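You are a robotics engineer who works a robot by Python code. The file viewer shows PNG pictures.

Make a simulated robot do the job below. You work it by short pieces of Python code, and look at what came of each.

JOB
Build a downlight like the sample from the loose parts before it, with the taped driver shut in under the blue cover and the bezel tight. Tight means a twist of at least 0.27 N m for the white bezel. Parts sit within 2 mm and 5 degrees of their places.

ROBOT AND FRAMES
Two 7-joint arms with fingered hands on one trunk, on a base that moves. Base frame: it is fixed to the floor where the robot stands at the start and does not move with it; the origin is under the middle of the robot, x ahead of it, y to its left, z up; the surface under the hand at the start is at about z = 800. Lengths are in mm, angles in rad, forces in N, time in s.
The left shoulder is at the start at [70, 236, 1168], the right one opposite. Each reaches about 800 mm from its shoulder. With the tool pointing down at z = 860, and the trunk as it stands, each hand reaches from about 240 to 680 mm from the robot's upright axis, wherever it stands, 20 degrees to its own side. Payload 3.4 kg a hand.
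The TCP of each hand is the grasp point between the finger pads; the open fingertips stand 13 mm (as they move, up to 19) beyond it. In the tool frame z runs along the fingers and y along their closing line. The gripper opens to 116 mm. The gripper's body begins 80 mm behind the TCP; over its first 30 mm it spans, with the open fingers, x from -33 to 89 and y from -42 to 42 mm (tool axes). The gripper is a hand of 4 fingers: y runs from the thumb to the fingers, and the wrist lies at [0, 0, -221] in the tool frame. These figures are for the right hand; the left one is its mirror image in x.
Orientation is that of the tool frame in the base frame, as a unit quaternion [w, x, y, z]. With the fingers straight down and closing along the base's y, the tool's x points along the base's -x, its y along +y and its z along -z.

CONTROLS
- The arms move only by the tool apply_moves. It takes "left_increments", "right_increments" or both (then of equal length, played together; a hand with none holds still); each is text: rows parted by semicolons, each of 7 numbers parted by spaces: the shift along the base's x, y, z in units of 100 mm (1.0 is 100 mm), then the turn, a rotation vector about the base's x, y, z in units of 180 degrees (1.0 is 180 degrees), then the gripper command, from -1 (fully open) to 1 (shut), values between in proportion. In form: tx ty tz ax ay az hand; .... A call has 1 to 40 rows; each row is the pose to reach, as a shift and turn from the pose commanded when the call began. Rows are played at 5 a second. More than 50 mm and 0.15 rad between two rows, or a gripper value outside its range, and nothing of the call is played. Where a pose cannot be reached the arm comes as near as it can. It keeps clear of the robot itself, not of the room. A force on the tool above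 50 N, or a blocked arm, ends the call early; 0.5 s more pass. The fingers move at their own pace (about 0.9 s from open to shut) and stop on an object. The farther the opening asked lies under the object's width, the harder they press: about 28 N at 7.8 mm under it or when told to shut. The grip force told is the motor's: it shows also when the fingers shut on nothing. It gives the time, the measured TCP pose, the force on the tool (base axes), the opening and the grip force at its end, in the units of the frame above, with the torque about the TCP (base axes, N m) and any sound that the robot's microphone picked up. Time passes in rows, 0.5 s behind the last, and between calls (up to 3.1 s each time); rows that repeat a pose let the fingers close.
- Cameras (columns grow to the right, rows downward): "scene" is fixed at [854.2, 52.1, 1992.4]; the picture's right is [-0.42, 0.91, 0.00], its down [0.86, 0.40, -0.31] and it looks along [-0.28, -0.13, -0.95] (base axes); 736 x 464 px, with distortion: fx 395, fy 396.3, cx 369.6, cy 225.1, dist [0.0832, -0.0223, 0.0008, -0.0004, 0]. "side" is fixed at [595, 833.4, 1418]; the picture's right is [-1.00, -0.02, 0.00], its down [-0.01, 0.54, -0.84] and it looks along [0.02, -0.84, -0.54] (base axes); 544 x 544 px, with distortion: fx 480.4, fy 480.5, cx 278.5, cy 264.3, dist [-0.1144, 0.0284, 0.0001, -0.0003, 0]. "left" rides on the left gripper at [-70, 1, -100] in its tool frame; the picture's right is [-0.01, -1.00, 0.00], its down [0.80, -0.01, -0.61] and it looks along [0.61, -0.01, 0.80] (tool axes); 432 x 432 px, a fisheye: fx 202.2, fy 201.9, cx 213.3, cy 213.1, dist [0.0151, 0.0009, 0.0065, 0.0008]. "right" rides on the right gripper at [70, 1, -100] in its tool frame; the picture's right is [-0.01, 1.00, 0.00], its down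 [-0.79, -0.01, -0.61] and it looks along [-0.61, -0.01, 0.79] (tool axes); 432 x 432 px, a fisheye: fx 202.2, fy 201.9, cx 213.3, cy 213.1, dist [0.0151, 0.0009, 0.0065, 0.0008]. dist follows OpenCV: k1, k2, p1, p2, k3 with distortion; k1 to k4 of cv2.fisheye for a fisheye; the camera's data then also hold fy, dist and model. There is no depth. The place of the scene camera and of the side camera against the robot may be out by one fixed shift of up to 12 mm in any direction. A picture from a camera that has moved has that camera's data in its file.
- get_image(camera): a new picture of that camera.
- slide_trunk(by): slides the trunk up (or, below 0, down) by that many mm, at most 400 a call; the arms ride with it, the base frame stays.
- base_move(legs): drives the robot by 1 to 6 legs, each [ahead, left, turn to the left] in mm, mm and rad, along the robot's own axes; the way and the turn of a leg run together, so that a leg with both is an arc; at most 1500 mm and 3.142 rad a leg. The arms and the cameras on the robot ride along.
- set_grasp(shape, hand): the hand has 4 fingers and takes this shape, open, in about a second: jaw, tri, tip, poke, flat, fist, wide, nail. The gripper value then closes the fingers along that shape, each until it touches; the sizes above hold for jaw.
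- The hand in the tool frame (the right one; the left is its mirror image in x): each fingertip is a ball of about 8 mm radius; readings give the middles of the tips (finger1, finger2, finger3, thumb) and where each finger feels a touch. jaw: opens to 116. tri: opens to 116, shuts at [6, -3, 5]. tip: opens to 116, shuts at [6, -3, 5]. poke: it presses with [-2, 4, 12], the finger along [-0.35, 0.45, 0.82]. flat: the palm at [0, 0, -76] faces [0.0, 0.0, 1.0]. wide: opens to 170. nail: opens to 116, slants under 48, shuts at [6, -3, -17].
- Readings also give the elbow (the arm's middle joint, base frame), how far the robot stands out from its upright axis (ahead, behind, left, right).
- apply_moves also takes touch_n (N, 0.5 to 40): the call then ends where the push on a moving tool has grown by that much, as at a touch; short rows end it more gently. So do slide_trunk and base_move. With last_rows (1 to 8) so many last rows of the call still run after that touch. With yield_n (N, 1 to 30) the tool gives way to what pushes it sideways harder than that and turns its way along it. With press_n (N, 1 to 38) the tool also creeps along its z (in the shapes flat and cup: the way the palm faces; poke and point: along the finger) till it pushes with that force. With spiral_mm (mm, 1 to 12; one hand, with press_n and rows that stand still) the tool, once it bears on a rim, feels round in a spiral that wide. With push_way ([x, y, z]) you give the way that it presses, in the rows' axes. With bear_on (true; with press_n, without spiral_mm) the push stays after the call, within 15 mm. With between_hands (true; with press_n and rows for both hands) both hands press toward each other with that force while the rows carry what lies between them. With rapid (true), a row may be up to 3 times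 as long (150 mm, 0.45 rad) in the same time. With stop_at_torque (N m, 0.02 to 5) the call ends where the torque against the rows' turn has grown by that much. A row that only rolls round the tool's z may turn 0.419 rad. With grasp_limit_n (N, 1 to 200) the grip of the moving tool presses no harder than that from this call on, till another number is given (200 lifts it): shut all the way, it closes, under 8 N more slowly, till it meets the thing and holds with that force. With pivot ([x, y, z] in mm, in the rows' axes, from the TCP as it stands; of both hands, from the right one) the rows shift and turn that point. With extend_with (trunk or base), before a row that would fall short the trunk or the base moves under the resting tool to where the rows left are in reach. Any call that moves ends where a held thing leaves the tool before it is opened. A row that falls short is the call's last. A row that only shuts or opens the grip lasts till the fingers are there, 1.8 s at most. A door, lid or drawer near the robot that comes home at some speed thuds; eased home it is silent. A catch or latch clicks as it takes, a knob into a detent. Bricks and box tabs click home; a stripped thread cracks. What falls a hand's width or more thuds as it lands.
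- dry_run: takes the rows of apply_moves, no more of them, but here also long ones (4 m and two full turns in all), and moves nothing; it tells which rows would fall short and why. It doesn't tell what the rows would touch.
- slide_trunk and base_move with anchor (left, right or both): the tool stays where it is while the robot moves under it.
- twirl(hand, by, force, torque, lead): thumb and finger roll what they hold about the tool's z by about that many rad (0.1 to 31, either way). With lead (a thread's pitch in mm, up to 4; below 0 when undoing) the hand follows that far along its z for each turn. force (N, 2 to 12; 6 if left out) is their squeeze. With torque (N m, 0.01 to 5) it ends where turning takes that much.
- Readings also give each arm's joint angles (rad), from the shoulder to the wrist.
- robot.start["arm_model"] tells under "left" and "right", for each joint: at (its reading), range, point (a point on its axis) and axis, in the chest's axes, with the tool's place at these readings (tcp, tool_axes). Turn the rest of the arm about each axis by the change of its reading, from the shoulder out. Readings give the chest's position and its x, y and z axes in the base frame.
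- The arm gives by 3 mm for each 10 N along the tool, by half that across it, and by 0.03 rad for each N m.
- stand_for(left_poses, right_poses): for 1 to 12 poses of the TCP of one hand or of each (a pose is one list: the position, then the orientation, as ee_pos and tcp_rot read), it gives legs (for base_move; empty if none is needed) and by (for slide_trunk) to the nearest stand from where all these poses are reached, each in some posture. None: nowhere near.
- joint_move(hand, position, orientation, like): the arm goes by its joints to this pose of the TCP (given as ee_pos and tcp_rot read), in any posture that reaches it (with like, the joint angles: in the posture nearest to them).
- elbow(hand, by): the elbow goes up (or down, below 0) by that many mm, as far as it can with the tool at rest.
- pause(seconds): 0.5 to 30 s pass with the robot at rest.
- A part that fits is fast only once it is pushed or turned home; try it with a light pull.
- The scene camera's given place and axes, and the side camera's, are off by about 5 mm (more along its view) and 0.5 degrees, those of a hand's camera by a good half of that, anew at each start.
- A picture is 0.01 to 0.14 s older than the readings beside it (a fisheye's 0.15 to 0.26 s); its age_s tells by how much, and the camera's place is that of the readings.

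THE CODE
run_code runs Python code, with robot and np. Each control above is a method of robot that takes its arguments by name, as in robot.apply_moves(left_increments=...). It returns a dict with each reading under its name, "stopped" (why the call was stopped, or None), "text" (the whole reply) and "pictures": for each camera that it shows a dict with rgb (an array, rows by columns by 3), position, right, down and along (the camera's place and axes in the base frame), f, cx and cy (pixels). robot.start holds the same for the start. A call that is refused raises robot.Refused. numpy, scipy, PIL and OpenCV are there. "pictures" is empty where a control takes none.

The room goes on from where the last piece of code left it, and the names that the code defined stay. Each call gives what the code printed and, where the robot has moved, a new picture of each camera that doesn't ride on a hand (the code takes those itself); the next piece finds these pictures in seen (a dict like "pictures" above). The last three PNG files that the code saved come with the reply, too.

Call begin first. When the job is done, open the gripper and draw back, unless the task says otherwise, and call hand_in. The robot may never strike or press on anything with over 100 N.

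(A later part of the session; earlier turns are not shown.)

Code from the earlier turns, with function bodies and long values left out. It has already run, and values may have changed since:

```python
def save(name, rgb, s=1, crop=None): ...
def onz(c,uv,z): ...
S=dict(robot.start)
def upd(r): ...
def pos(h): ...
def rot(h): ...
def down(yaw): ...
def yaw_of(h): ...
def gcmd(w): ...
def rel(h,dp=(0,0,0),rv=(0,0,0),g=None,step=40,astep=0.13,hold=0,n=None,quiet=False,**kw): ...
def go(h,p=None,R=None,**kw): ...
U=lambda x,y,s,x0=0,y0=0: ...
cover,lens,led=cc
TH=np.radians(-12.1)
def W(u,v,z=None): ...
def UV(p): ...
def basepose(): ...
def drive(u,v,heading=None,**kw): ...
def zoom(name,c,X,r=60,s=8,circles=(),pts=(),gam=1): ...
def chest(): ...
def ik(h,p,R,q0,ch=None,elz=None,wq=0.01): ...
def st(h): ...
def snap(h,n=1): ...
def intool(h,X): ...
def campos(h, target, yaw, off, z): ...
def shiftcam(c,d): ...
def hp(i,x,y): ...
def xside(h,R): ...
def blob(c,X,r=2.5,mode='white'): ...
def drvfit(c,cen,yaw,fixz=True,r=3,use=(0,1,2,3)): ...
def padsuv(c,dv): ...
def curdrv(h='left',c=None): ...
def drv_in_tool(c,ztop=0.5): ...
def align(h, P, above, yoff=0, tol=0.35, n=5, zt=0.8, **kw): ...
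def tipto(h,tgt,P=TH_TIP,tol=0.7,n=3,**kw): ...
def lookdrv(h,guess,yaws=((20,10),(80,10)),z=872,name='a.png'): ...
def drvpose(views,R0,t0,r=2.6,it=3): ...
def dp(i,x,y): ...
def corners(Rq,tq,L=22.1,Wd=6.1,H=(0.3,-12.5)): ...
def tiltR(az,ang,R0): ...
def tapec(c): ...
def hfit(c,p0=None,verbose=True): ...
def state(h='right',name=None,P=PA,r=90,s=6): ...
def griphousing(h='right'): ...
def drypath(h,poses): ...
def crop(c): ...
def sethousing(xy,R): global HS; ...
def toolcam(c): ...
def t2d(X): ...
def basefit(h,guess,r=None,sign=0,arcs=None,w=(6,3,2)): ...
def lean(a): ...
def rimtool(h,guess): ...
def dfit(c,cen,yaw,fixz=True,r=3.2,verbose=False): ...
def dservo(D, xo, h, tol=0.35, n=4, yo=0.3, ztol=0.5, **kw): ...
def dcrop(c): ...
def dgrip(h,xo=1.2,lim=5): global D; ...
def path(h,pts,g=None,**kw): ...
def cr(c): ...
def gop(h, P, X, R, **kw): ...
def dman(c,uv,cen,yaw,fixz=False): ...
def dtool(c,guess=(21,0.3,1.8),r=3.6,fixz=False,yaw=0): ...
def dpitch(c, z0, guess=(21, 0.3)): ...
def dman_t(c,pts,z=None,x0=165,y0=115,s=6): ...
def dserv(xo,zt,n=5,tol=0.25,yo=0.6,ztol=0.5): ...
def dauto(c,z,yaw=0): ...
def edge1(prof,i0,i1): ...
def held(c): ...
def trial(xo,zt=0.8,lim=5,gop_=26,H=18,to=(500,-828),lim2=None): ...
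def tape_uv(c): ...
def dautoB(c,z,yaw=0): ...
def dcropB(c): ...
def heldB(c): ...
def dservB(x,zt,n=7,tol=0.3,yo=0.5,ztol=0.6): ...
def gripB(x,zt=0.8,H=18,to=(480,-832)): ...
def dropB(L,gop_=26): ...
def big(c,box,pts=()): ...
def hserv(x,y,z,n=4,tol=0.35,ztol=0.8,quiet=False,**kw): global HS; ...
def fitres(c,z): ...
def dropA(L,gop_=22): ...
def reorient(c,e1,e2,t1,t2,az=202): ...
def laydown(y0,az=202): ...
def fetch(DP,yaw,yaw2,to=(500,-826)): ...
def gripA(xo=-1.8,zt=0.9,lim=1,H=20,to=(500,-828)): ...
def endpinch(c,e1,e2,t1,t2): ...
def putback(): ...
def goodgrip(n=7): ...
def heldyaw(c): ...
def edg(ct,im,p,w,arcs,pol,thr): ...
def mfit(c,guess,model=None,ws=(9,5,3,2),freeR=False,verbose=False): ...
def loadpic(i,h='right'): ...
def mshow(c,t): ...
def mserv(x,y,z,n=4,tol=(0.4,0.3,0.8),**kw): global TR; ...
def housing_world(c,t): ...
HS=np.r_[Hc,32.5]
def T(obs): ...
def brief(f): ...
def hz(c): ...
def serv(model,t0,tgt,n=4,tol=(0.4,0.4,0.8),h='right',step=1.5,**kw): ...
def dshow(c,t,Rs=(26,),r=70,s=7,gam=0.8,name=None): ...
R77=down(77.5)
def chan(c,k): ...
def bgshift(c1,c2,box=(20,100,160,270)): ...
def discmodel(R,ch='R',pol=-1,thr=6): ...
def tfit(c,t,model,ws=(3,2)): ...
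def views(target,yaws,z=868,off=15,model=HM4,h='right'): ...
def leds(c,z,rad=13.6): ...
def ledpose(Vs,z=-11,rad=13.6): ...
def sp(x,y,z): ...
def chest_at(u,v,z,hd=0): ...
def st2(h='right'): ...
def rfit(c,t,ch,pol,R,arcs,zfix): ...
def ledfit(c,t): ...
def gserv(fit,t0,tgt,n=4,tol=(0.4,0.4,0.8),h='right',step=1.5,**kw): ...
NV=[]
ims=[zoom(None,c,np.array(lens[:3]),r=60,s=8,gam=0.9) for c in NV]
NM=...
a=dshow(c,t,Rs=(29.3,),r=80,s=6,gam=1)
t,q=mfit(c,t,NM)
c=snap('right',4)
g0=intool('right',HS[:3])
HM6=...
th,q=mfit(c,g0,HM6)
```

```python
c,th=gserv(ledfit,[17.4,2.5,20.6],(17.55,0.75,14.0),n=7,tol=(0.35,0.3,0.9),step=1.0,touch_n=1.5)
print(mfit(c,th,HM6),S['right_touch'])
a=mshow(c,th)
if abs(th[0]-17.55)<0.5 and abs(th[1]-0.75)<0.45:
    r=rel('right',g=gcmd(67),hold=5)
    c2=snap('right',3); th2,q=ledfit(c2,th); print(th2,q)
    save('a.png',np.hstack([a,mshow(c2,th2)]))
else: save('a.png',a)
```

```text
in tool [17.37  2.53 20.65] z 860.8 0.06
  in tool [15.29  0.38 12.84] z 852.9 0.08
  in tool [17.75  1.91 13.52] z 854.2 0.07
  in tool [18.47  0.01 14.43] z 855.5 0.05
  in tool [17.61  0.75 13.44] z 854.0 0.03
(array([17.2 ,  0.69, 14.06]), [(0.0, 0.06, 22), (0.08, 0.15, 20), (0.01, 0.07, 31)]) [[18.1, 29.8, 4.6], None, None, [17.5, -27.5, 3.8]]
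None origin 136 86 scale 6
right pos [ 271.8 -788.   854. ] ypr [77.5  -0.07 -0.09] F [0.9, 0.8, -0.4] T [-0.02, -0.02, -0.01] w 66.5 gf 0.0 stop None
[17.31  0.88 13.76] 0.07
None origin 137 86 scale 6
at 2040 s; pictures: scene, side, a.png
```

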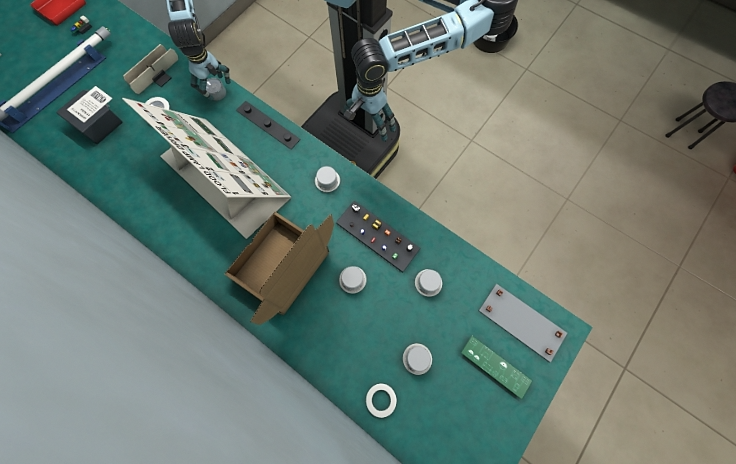

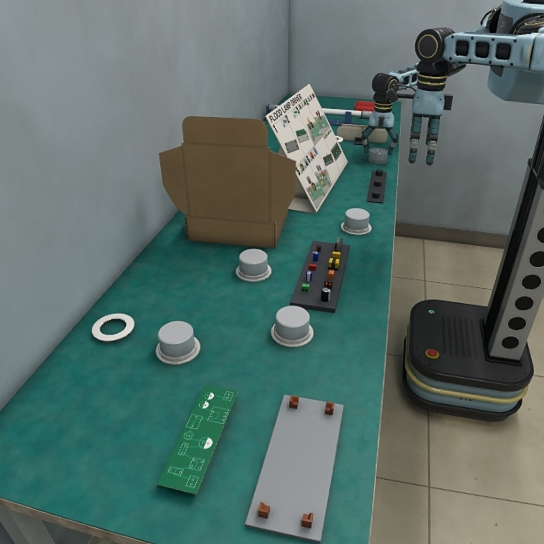

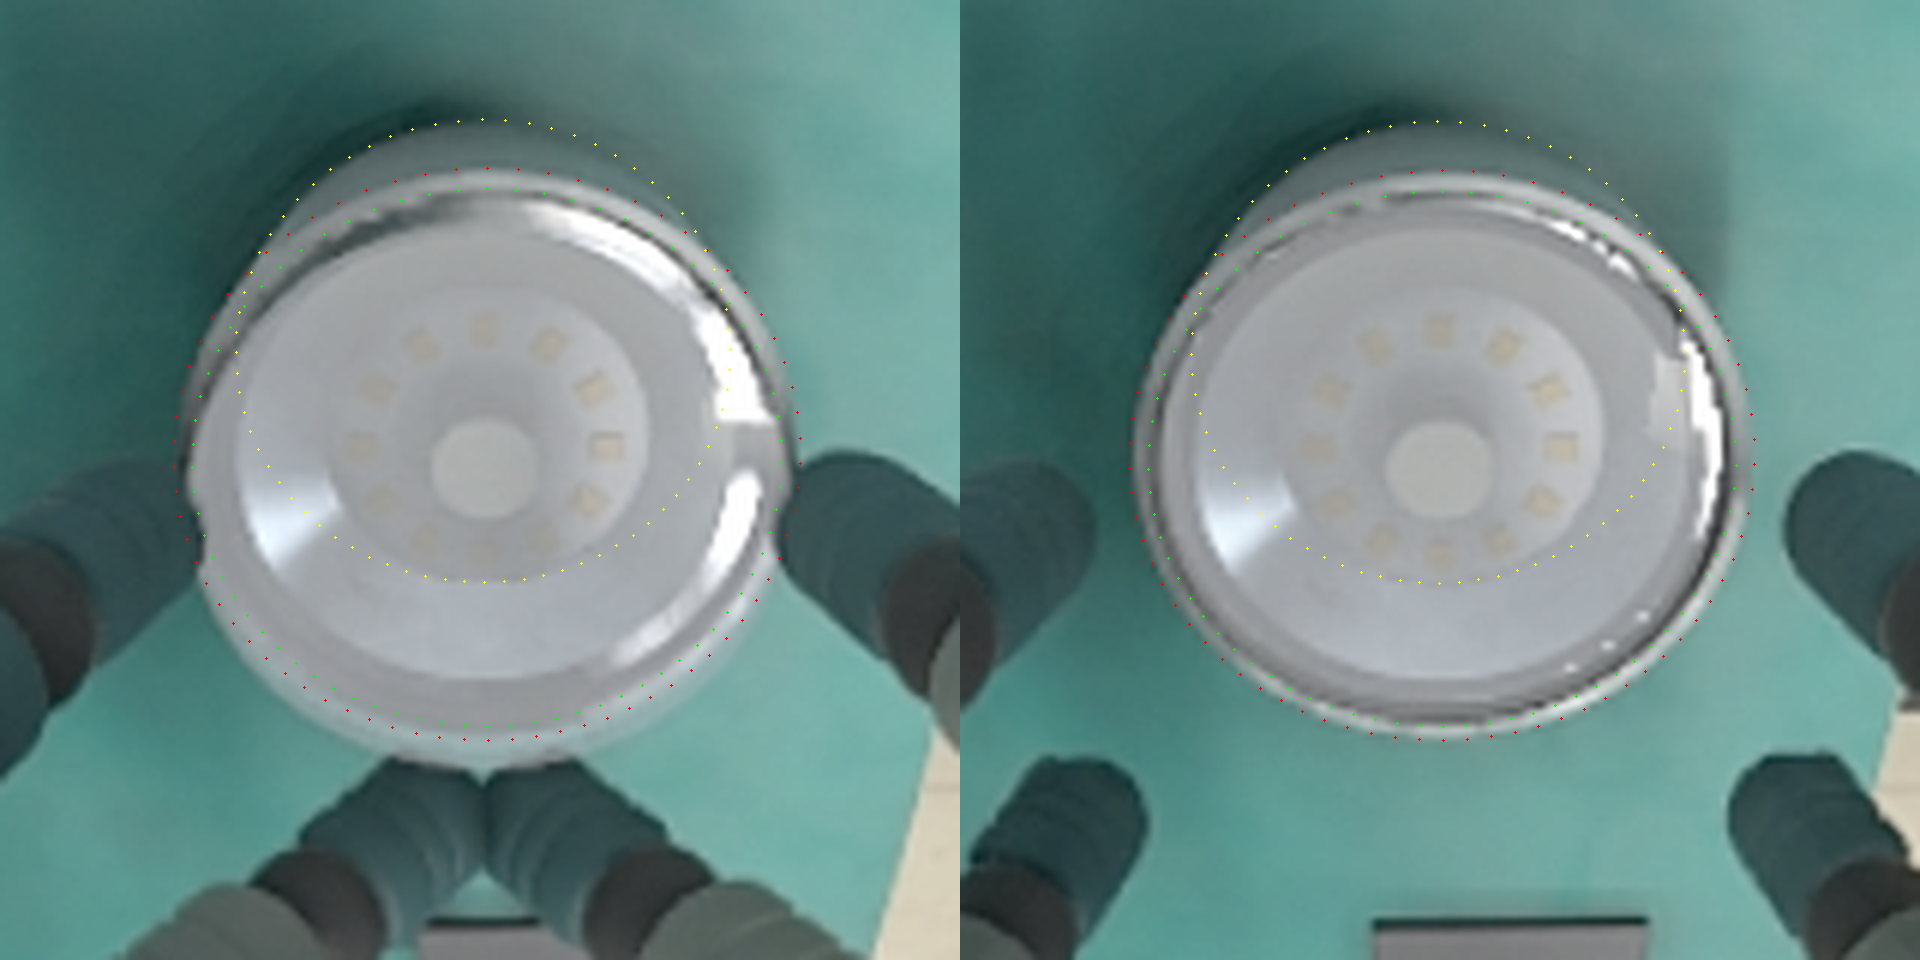

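```python
rel('right',dp=(0,0,16),g=gcmd(95),step=6)
V6=views(HS,(77,-3,90,167,250),z=862,off=5); V6=[V6[i] for i in (0,1,3,4)]
ims=[zoom(None,c,np.array([0,0,-4.]),r=56,s=8,gam=1.0) for c in V6]
save('a.png',np.vstack([np.hstack(ims[:2]),np.hstack(ims[2:])]))
```

```text
right pos [ 271.6 -789.1  871. ] ypr [77.5  -0.14 -0.18] F [-0.1, -0.1, -0.2] T [0.02, -0.02, -0.03] w 94.6 gf 0.0 stop None
77 rim [ 266.6  -805.16  840.68] [(-0.0, 0.09, 92)]
-3 rim [ 267.91 -806.05  841.63] [(-0.0, 0.09, 92)]
90 rim [ 267.73 -804.67  839.53] [(-0.0, 0.08, 92)]
167 rim [ 263.94 -806.13  840.1 ] [(0.0, 0.13, 92)]
250 rim [ 266.34 -807.51  840.87] [(0.0, 0.09, 92)]
None origin 159 118 scale 8
None origin 161 120 scale 8
None origin 158 119 scale 8
None origin 158 122 scale 8
at 2053 s; pictures: scene, side, a.png
```

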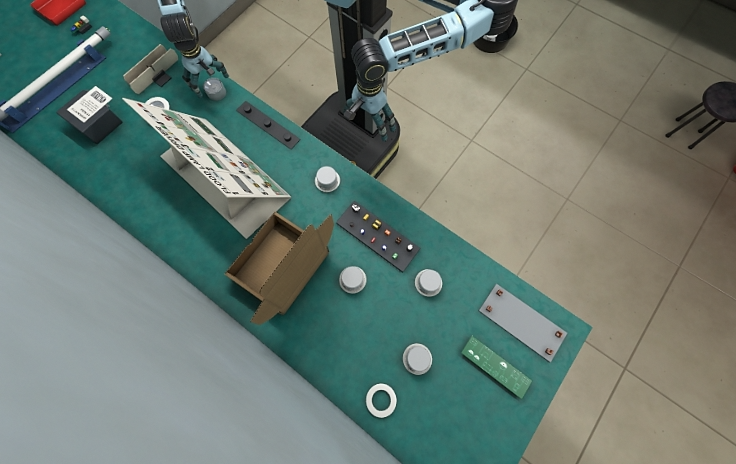

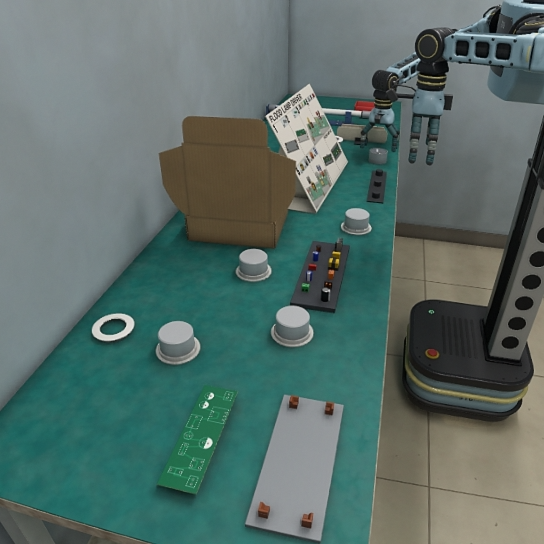

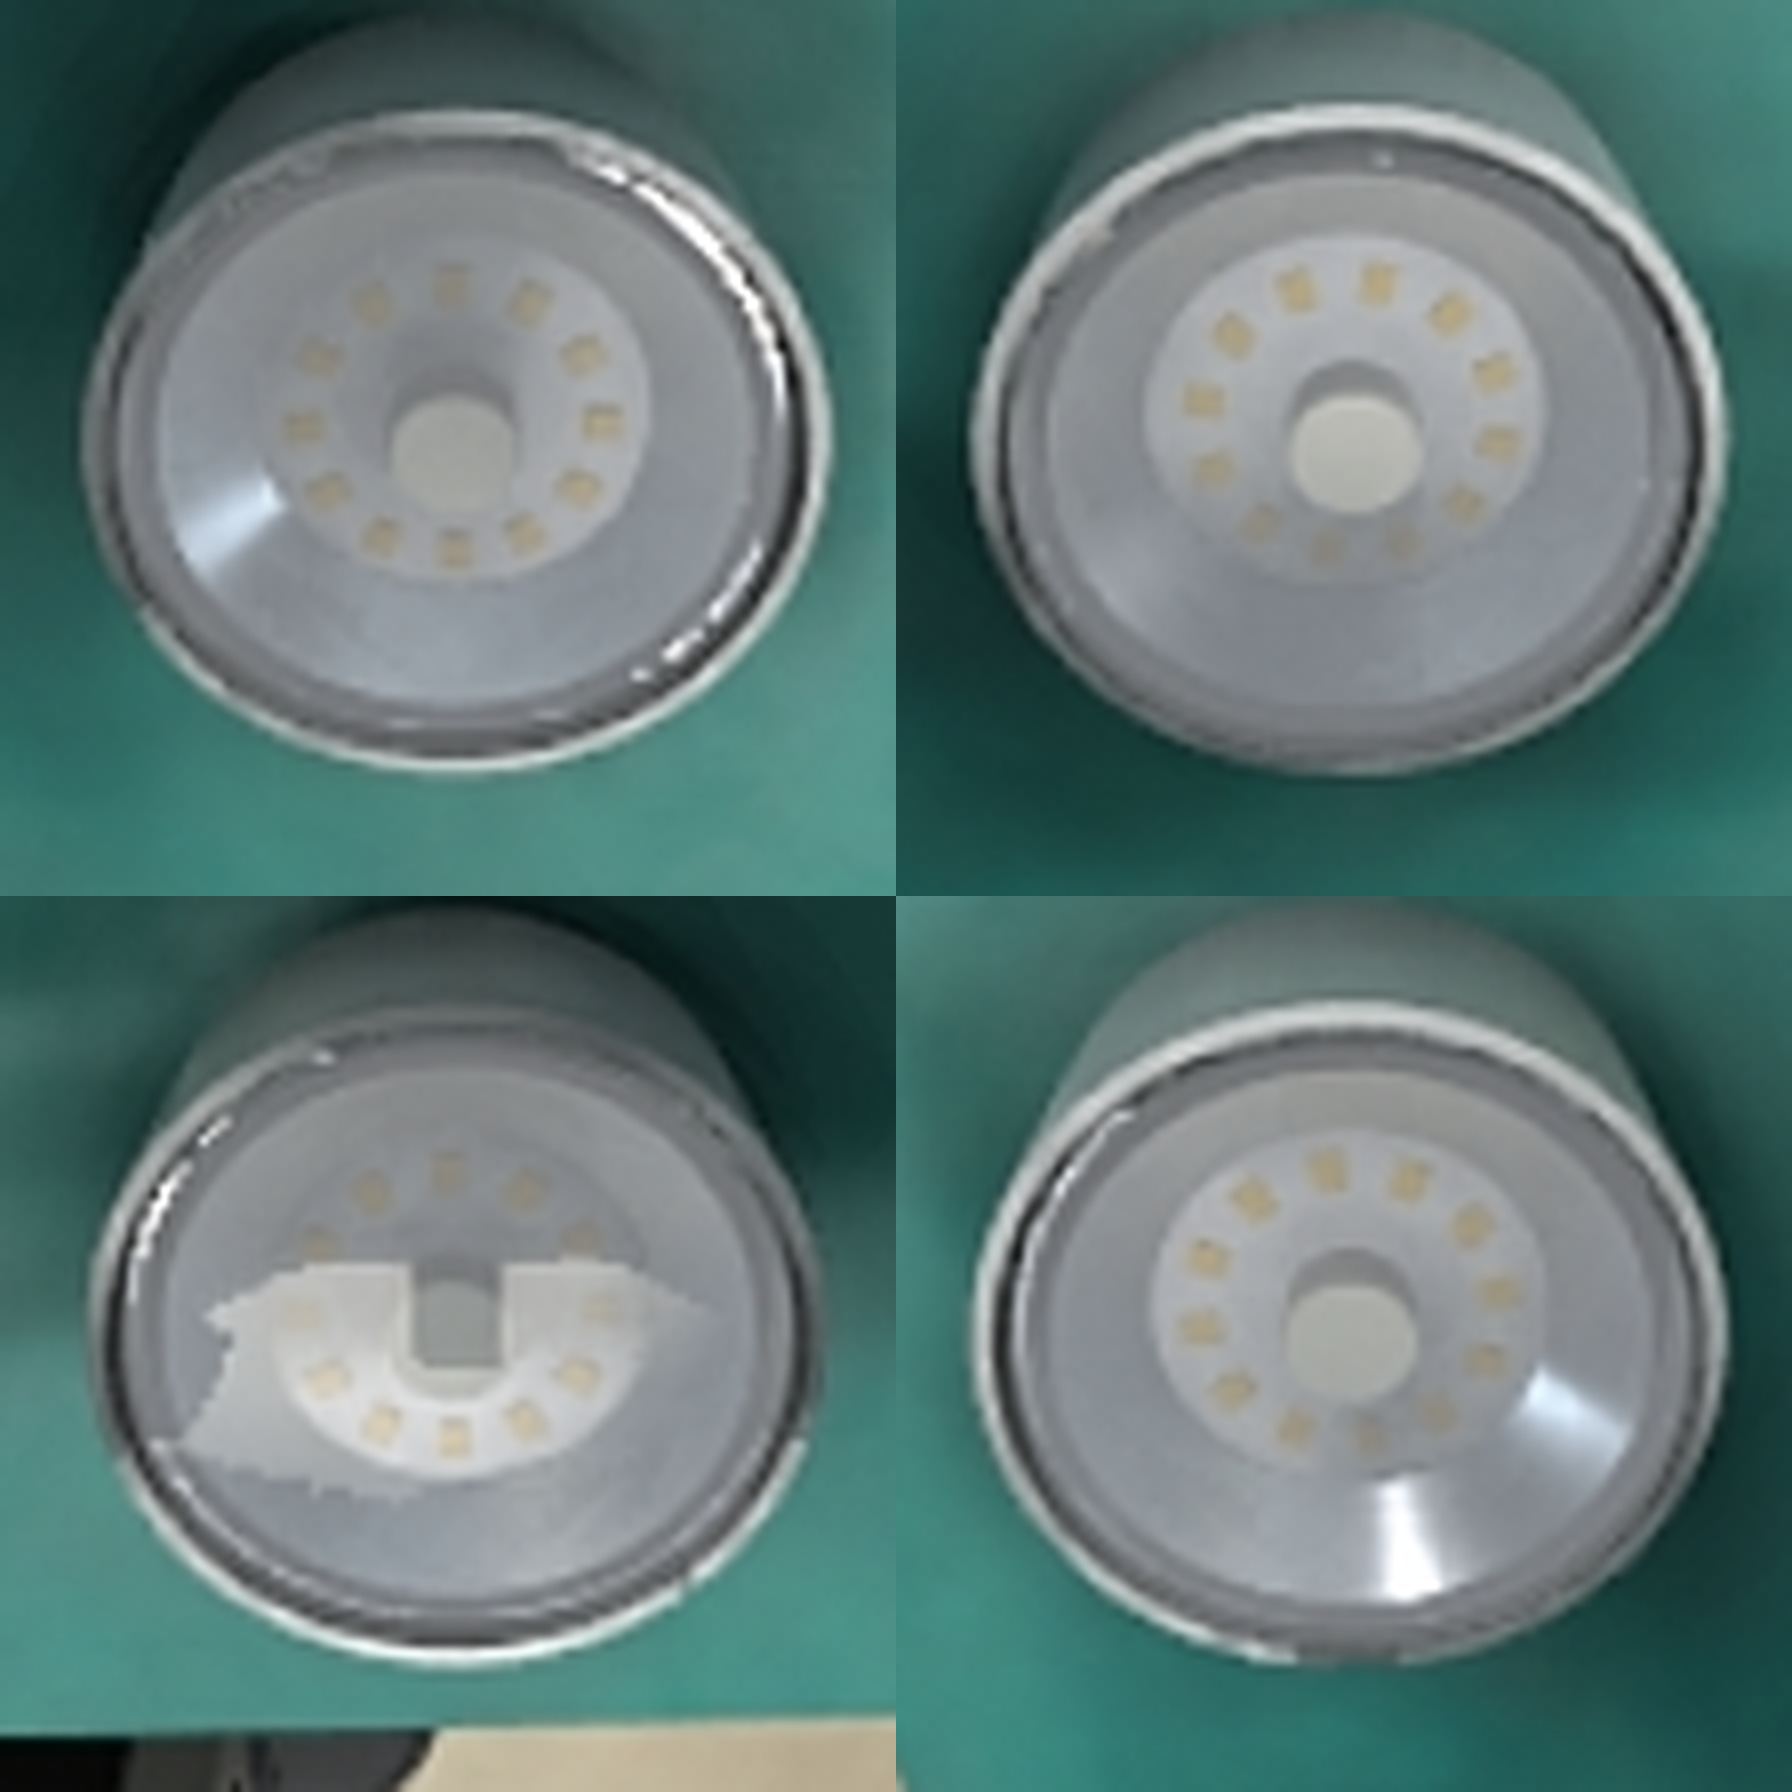

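```python
BZ=np.array([928,125,810.]); print(UV(BZ))
o0,C0=chest(); b=basepose()
res_=[]
for hd,u in ((0,340),(20,300),(40,260)):
  for v in (100,180,260):
    for z in (1200,1280):
      ch=chest_at(u,v,z,hd); row=[]
      for yw in (325,340,-12,10):
        best=None
        for j7 in (-2.6,2.6):
            q,e,pts=ik('right',np.r_[BZ[:2],813],down(yw),[0.9,0.5,-1.4,1.2,-2,1.3,j7],ch,None)
            if best is None or e<best[1]: best=(q,e,pts)
        q,e,pts=best
        row.append((yw,round(float(e),1),round(float(q[3]),2),round(float(q[6]),2)))
      print(hd,u,v,z,row,'elbow',UV(pts[3]).round(),round(pts[3][2]))
```

```text
[881.18 316.75]
0 340 100 1200 [(325, 87.8, 0.57, 2.98), (340, 87.9, 0.57, 2.72), (-12, 87.9, 0.57, 2.58), (10, 87.9, 0.57, 2.19)] elbow [633.  -3.] 1116
0 340 100 1280 [(325, 106.5, 0.51, 2.95), (340, 106.5, 0.51, 2.69), (-12, 106.5, 0.51, 2.55), (10, 106.5, 0.51, 2.17)] elbow [618.  -3.] 1163
0 340 180 1200 [(325, 40.1, 0.43, 2.84), (340, 40.1, 0.43, 2.57), (-12, 40.1, 0.43, 2.44), (10, 40.1, 0.43, 2.05)] elbow [634.  77.] 1118
0 340 180 1280 [(325, 60.7, 0.37, 2.81), (340, 60.8, 0.37, 2.55), (-12, 60.8, 0.37, 2.41), (10, 60.8, 0.37, 2.03)] elbow [620.  77.] 1165
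0 340 260 1200 [(325, 0.6, 0.24, 2.64), (340, 0.6, 0.24, 2.38), (-12, 0.6, 0.24, 2.24), (10, 0.6, 0.24, 1.85)] elbow [635. 157.] 1119
0 340 260 1280 [(325, 23.5, 0.2, 2.62), (340, 23.5, 0.2, 2.36), (-12, 23.5, 0.2, 2.22), (10, 23.5, 0.2, 1.84)] elbow [621. 156.] 1167
20 300 100 1200 [(325, 36.7, 0.2, 2.82), (340, 36.7, 0.2, 2.56), (-12, 36.7, 0.2, 2.42), (10, 36.7, 0.2, 2.04)] elbow [637.  84.] 1125
20 300 100 1280 [(325, 58.9, 0.2, 2.83), (340, 58.9, 0.2, 2.57), (-12, 58.9, 0.2, 2.43), (10, 58.9, 0.2, 2.05)] elbow [628.  76.] 1172
20 300 180 1200 [(325, 0.0, 0.47, 2.84), (340, 0.0, 0.47, 2.58), (-12, 0.0, 0.47, 2.44), (10, 0.0, 0.47, 2.06)] elbow [671. 109.] 1110
20 300 180 1280 [(325, 18.9, 0.2, 2.72), (340, 18.9, 0.2, 2.46), (-12, 18.9, 0.2, 2.32), (10, 18.9, 0.2, 1.94)] elbow [644. 134.] 1167
20 300 260 1200 [(325, 0.0, 1.02, 2.96), (340, 0.0, 1.02, 2.7), (-12, 0.0, 1.02, 2.56), (10, 0.0, 1.02, 2.19)] elbow [698.  81.] 1094
20 300 260 1280 [(325, 0.0, 0.7, 2.83), (340, 0.0, 0.7, 2.57), (-12, 0.0, 0.7, 2.43), (10, 0.0, 0.7, 2.05)] elbow [679. 119.] 1147
40 260 100 1200 [(325, 0.0, 0.54, 2.92), (340, 0.0, 0.54, 2.66), (-12, 0.0, 0.54, 2.52), (10, 0.0, 0.54, 2.14)] elbow [689.  92.] 1109
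40 260 100 1280 [(325, 16.4, 0.2, 2.77), (340, 16.4, 0.2, 2.51), (-12, 16.4, 0.2, 2.37), (10, 16.4, 0.2, 1.99)] elbow [655. 125.] 1166
40 260 180 1200 [(325, 0.0, 1.07, 3.0), (340, 0.0, 1.07, 2.79), (-12, 0.0, 1.07, 2.65), (10, 0.0, 1.07, 2.27)] elbow [719.  67.] 1100
40 260 180 1280 [(325, 0.0, 0.77, 2.93), (340, 0.0, 0.77, 2.67), (-12, 0.0, 0.77, 2.53), (10, 0.0, 0.77, 2.15)] elbow [700. 101.] 1151
40 260 260 1200 [(325, 0.0, 1.34, 3.0), (340, 0.0, 1.34, 2.78), (-12, 0.0, 1.34, 2.65), (10, 0.0, 1.34, 2.26)] elbow [718.  70.] 1109
40 260 260 1280 [(325, 0.0, 1.1, 2.97), (340, 0.0, 1.1, 2.71), (-12, 0.0, 1.1, 2.57), (10, 0.0, 1.1, 2.19)] elbow [709.  98.] 1158
at 2053 s; pictures: none, as the robot has not moved
```

```python
go('right',W(400,-760,960),down(170),step=30,astep=0.14,g=gcmd(100))
go('right',W(400,-760,1095),down(60),step=30,astep=0.14)
upd(robot.slide_trunk(by=110)); print(pos('right'),pos('left'),S['chest position'])
drive(100,235)
drive(270,235,heading=TH+np.radians(30))
st2('right'); st2('left'); print(yaw_of('right'))
```

```text
right pos [ 232.3 -825.7  960.2] ypr [169.9   -0.34  -0.03] F [0.0, -0.7, -0.3] T [0.01, -0.03, -0.04] w 100.0 gf 0.0 stop None
right pos [ 231.8 -828.  1096.5] ypr [60.1  -0.1   0.06] F [0.5, -1.0, -0.7] T [-0.04, 0.02, 0.02] w 100.4 gf 0.1 stop None
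[ 232.  -829.4 1206. ] [ 291.2 -203.9 1169.7] [-87.5, -492.6, 1391.0]
base [148.7  208.9   -0.23] [101.61 235.43] None stands out [464.0, 263.0, 573.0, 552.0]
base [314.2  173.     0.31] [270.96 235.02] None stands out [462.0, 263.0, 575.0, 549.0]
   TCP [736. 210.] 1207.5 elbow [684. -83.] 1352.8 {'lid': 235, 'sheet': 359} [ 1.14  1.17 -0.98  2.18 -1.6   1.82  1.25] chest 1391.6
   TCP [351. 706.] 1168.7 elbow [ 44. 691.] 1409.2 {'lid': 749, 'sheet': 973} [ 1.29  1.82 -1.32  2.39 -1.53  1.5  -1.01] chest 1391.6
[91.3  -0.16  0.  ]
at 2070 s; pictures: scene, side
```

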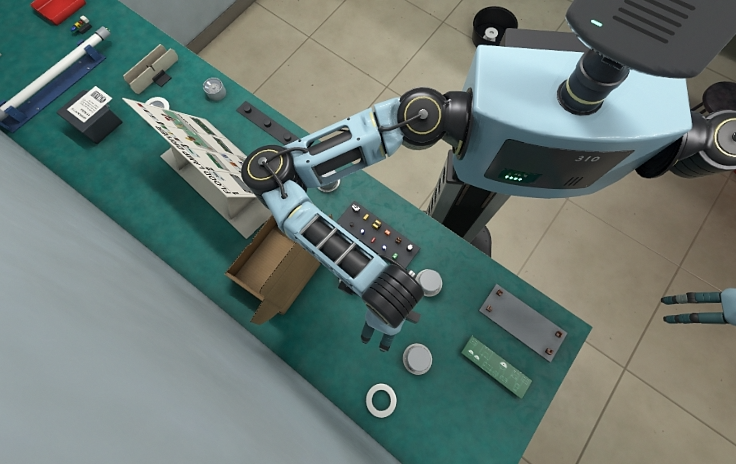

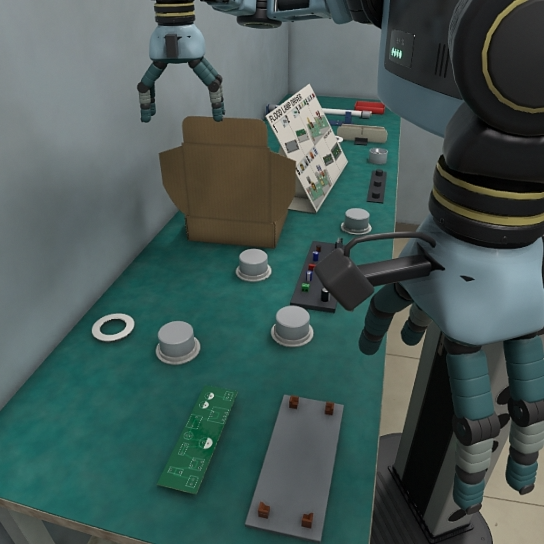

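```python
go('right',W(830,300,1120),down(25),step=25,astep=0.12); st2()
upd(robot.slide_trunk(by=-120)); st2()
go('right',W(860,315,930),down(-5),step=20,astep=0.1); st2()
go('right',W(868,317,880),down(-12),step=15,astep=0.1,hold=3); st2()
c=snap('right',4); save('a.png',c['rgb'],2); zoom('b.png',c,BZ,r=70,s=7,gam=1.2); cA=c
```

```text
right pos [ 873.9  120.  1119.4] ypr [25.07  0.11 -0.02] F [0.0, -0.2, -0.2] T [0.0, 0.01, 0.0] w 100.4 gf 0.0 stop None
   TCP [829. 301.] 1119.4 elbow [710.  19.] 1305.7 {'lid': 201, 'sheet': 392} [ 1.1   0.76 -1.09  1.59 -1.91  1.72  2.18] chest 1391.1
   TCP [830. 301.] 999.6 elbow [710.  21.] 1187.8 {'lid': 103, 'sheet': 331} [ 1.11  0.76 -1.1   1.6  -1.9   1.71  2.18] chest 1270.7
right pos [907.1 128.3 929.4] ypr [-4.93  0.34  0.01] F [-0.1, -0.8, -0.4] T [0.0, 0.0, -0.07] w 100.4 gf 0.0 stop None
   TCP [860. 316.] 929.4 elbow [706.  54.] 1161.2 {'lid': 118, 'sheet': 354} [ 1.04  0.62 -1.11  1.32 -2.01  1.58  2.56] chest 1270.6
right pos [914.4 127.3 882.2] ypr [-12.06  -0.26   0.32] F [-0.3, 0.2, 0.9] T [-0.03, 0.01, 0.01] w 100.4 gf 0.0 stop None
   TCP [867. 316.] 882.2 elbow [697.  64.] 1146.6 {'lid': 123, 'sheet': 360} [ 0.98  0.57 -1.13  1.19 -2.06  1.47  2.63] chest 1270.6
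b.png origin 145 101 scale 7
at 2077 s; pictures: scene, side, a.png, b.png
```

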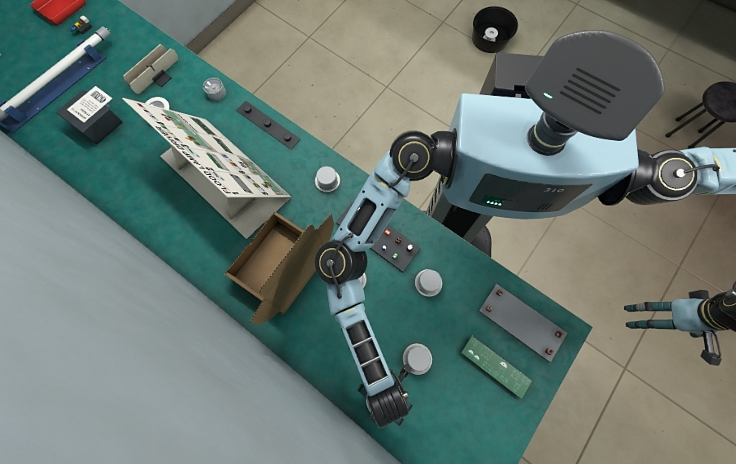

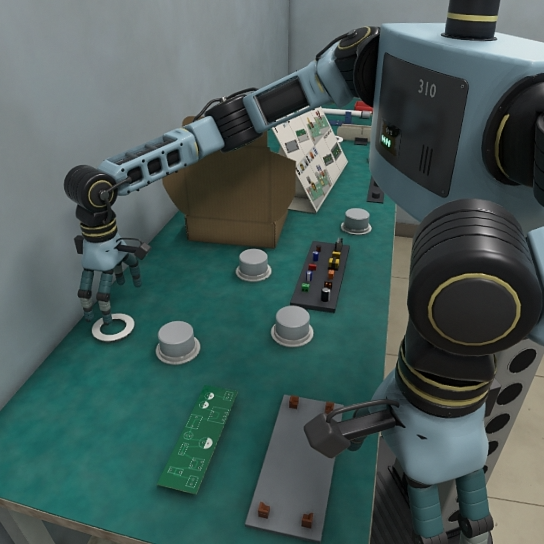

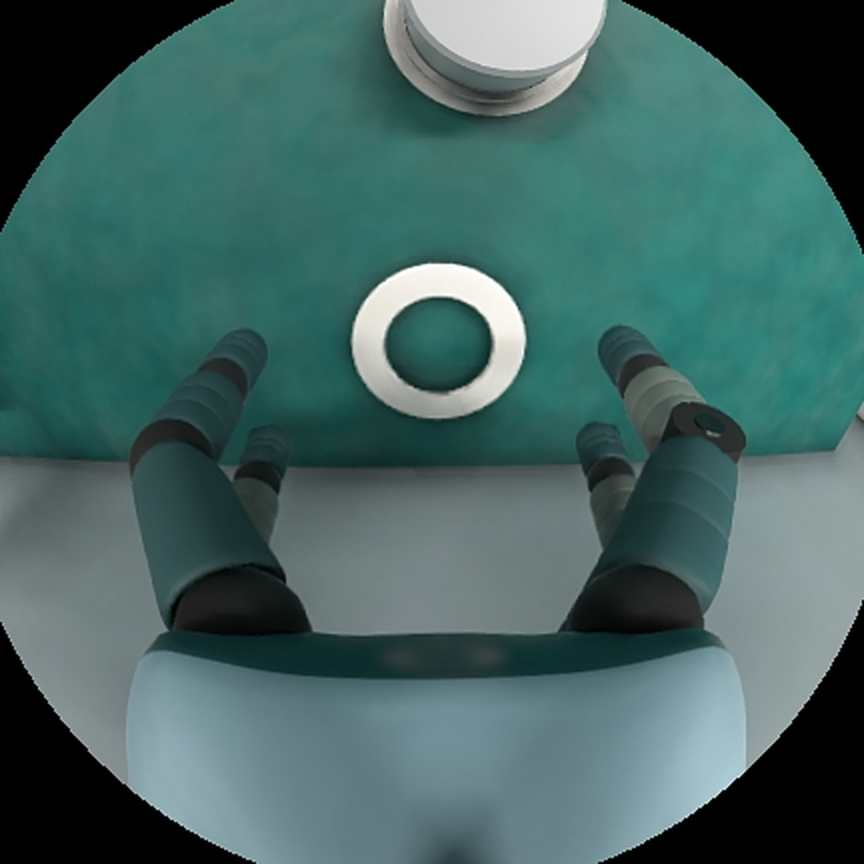

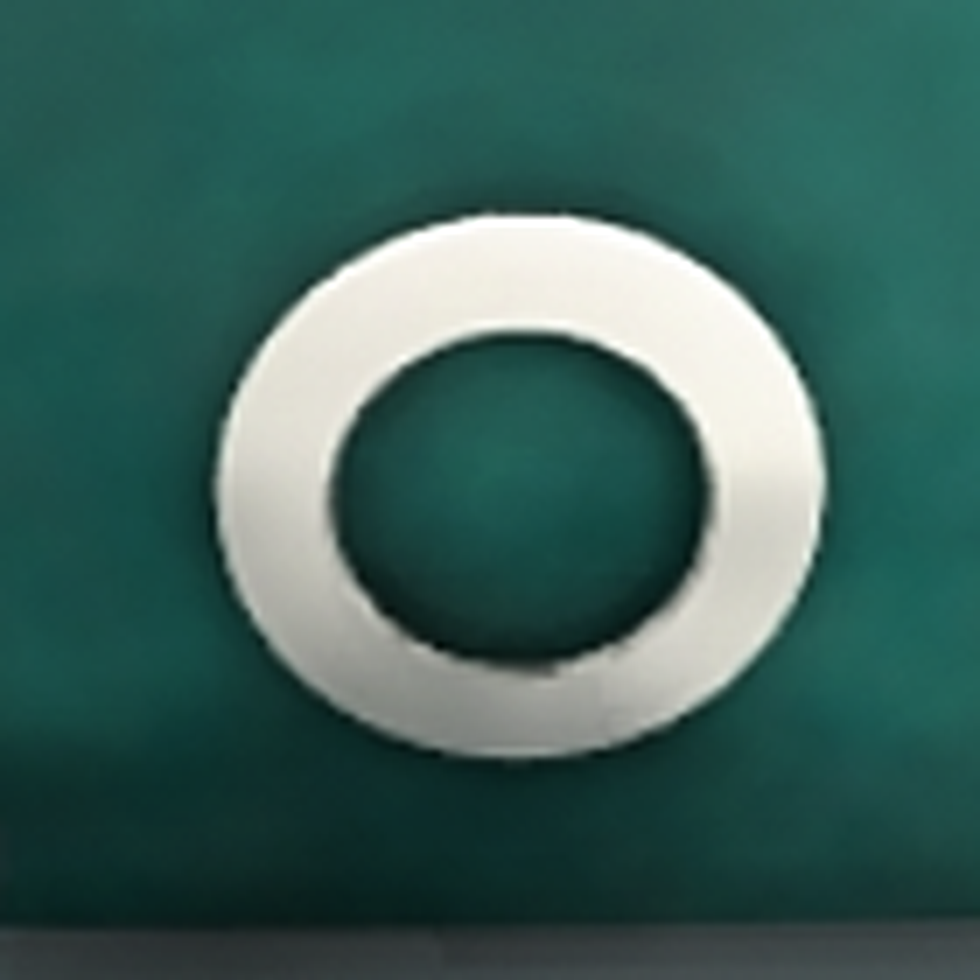

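```python
BM=[{'dz':0,'R':42.0,'arcs':[(0,360)],'ch':'R','pol':-1,'thr':6},{'dz':0,'R':27.0,'arcs':[(100,260)],'ch':'R','pol':1,'thr':6}]
t,q=mfit(cA,intool('right',BZ),BM[:1]); print(t,q); BZ=cA['tp']+cA['tR'].apply(t); print(BZ,UV(BZ))
print('wall',[UV(np.ravel(onz(cA,U(x,y,2),799.5))) for x,y in((300,463),(440,465),(600,462))])
Rb=down(-12)
go('right',np.r_[(BZ-Rb.apply([-1.7,0.5,0]))[:2],845],Rb,step=10,hold=3); st2(); cB=snap('right',4)
for cc in (cA,cB):
    t=cc['tR'].inv().apply(BZ-cc['tp']); zt=cc['tp'][2]
    for z in (807,810,813):
        o_=rfit(cc,t,'R',-1,42,[(0,360)],zt-z)[0]; i_=rfit(cc,t,'R',1,26,[(90,270)],zt-z)[0]
        print(z,'outer',o_.round(2),(cc['tp']+cc['tR'].apply(o_[:3])).round(1),'inner',i_.round(2))
zoom('a.png',cB,BZ,r=75,s=7,gam=1.0)
zoom('b.png',cA,W(729,335,810),r=70,s=7,gam=1.0)
```

```text
[-17.16   3.61  73.9 ] [(-0.01, 0.11, 144)]
[932.27 127.66 808.38] [884.8  320.24]
wall [array([967.26, 233.09]), array([969.28, 322.02]), array([970.17, 427.99])]
right pos [930.  128.3 843.6] ypr [-12.17  -0.09  -0.24] F [0.2, -0.2, 0.1] T [-0.02, 0.0, 0.02] w 100.4 gf 0.0 stop None
   TCP [882. 320.] 843.6 elbow [695.  89.] 1137.8 {'lid': 151, 'sheet': 388} [ 0.98  0.46 -1.15  0.96 -2.08  1.37  2.53] chest 1270.6
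807 outer [-17.79   3.64  75.2   42.31] [932.9 127.6 807.1] inner [-17.89   3.6   75.2   26.54]
810 outer [-16.33   3.56  72.2   41.59] [931.4 127.8 810.1] inner [-16.41   3.52  72.2   26.08]
813 outer [-14.86   3.48  69.2   40.87] [930.  128.  813.1] inner [-14.96   3.46  69.2   25.65]
807 outer [-3.32 -0.99 36.6  42.57] [933.1 126.5 807. ] inner [-2.96 -1.01 36.6  26.51]
810 outer [-1.75 -0.98 33.6  41.65] [931.6 126.8 810. ] inner [-1.39 -1.   33.6  25.92]
813 outer [-0.19 -0.98 30.6  40.72] [930.  127.2 813. ] inner [ 0.15 -1.   30.6  25.35]
a.png origin 140 103 scale 7
b.png origin 168 0 scale 7
at 2079 s; pictures: scene, side, a.png, b.png
```

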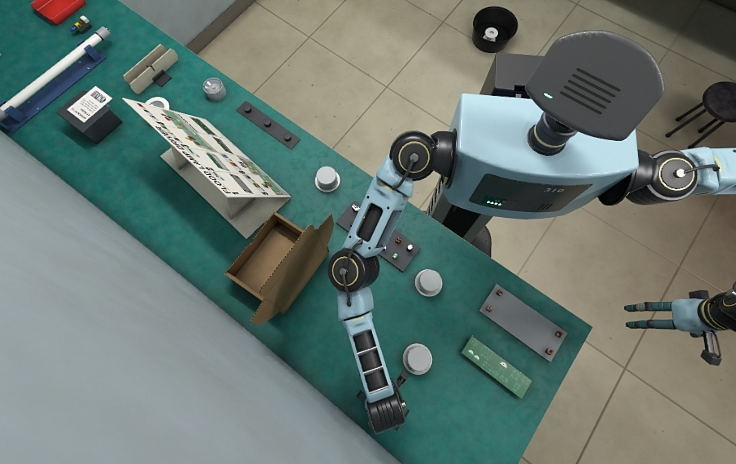

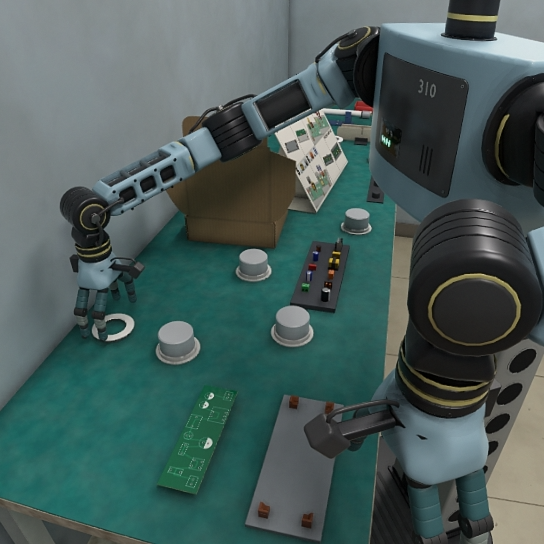

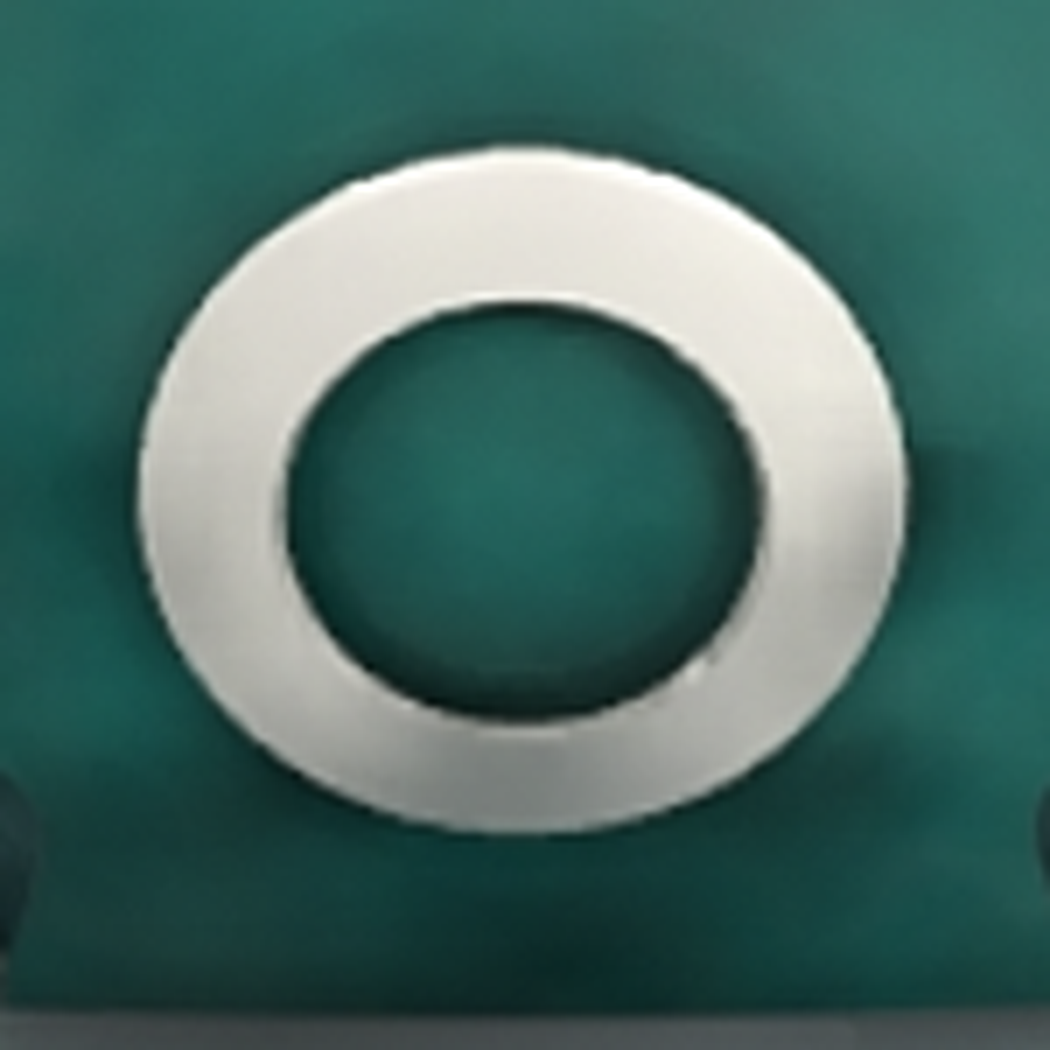

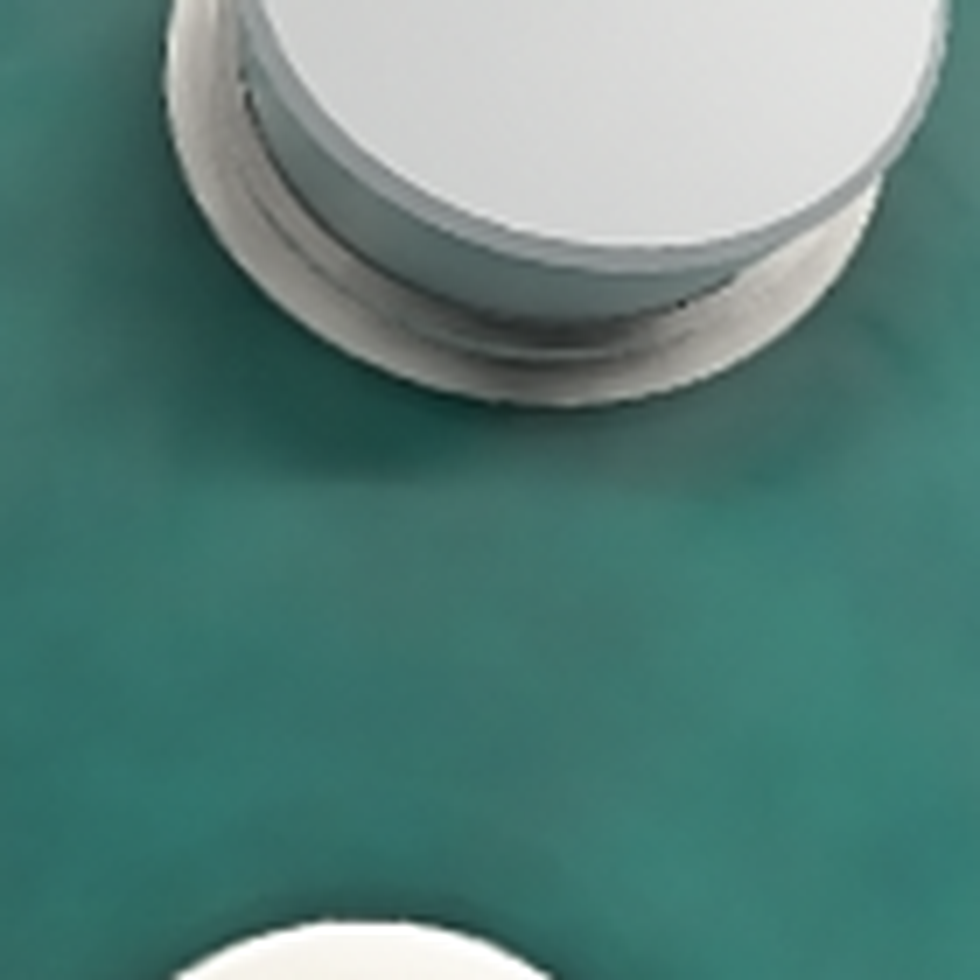

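```python
BM=[{'dz':0,'R':41.75,'arcs':[(135,225),(-42,42),(82,100),(260,278)],'ch':'R','pol':-1,'thr':6},{'dz':0,'R':26.05,'arcs':[(100,260)],'ch':'R','pol':1,'thr':6}]
rel('right',g=gcmd(92),hold=1,quiet=True)
c,t=serv(BM,[-1.8,-1,33.6],(-1.7,0.5,12),n=2,tol=(0.8,0.8,1.5),touch_n=3); st2()
c,t=serv(BM,t,(-1.7,0.5,3.8),n=5,tol=(0.6,0.6,0.5),touch_n=2); st2()
print(S['right_wrist_force'],S['right_fingertips'])
save('a.png',dshow(c,t,Rs=(41.75,26.05),r=100,s=5,gam=1))
```

```text
in tool [-1.9  -0.33 33.81] z 843.6 [(-0.0, 0.1, 83), (0.15, 0.15, 64)]
  in tool [-0.61  0.33 12.21] z 821.2 [(-0.0, 0.11, 83), (0.06, 0.13, 64)]
  in tool [-1.85  0.28 11.34] z 820.4 [(-0.06, 0.11, 83), (0.06, 0.13, 64)]
   TCP [883. 320.] 820.4 elbow [685.  98.] 1131.7 {'lid': 158, 'sheet': 396} [ 0.96  0.42 -1.16  0.87 -2.09  1.32  2.5 ] chest 1270.6
  in tool [-1.87  0.28 11.34] z 820.4 [(-0.06, 0.11, 83), (0.1, 0.13, 64)]
  in tool [-1.98  0.96  3.47] z 814.0 [(-0.0, 0.07, 83), (0.07, 0.18, 64)]
   TCP [883. 318.] 814.0 elbow [689. 106.] 1130.1 {'lid': 161, 'sheet': 399} [ 0.96  0.4  -1.16  0.84 -2.09  1.3   2.48] chest 1270.6
[-0.4, -0.6, 0.2] [[19.5, 54.2, 4.6], [-18.8, 54.3, 5.2], [-19.5, -53.9, 4.5], [19.4, -54.1, 5.2]]
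None origin 117 101 scale 5
at 2085 s; pictures: scene, side, a.png
```

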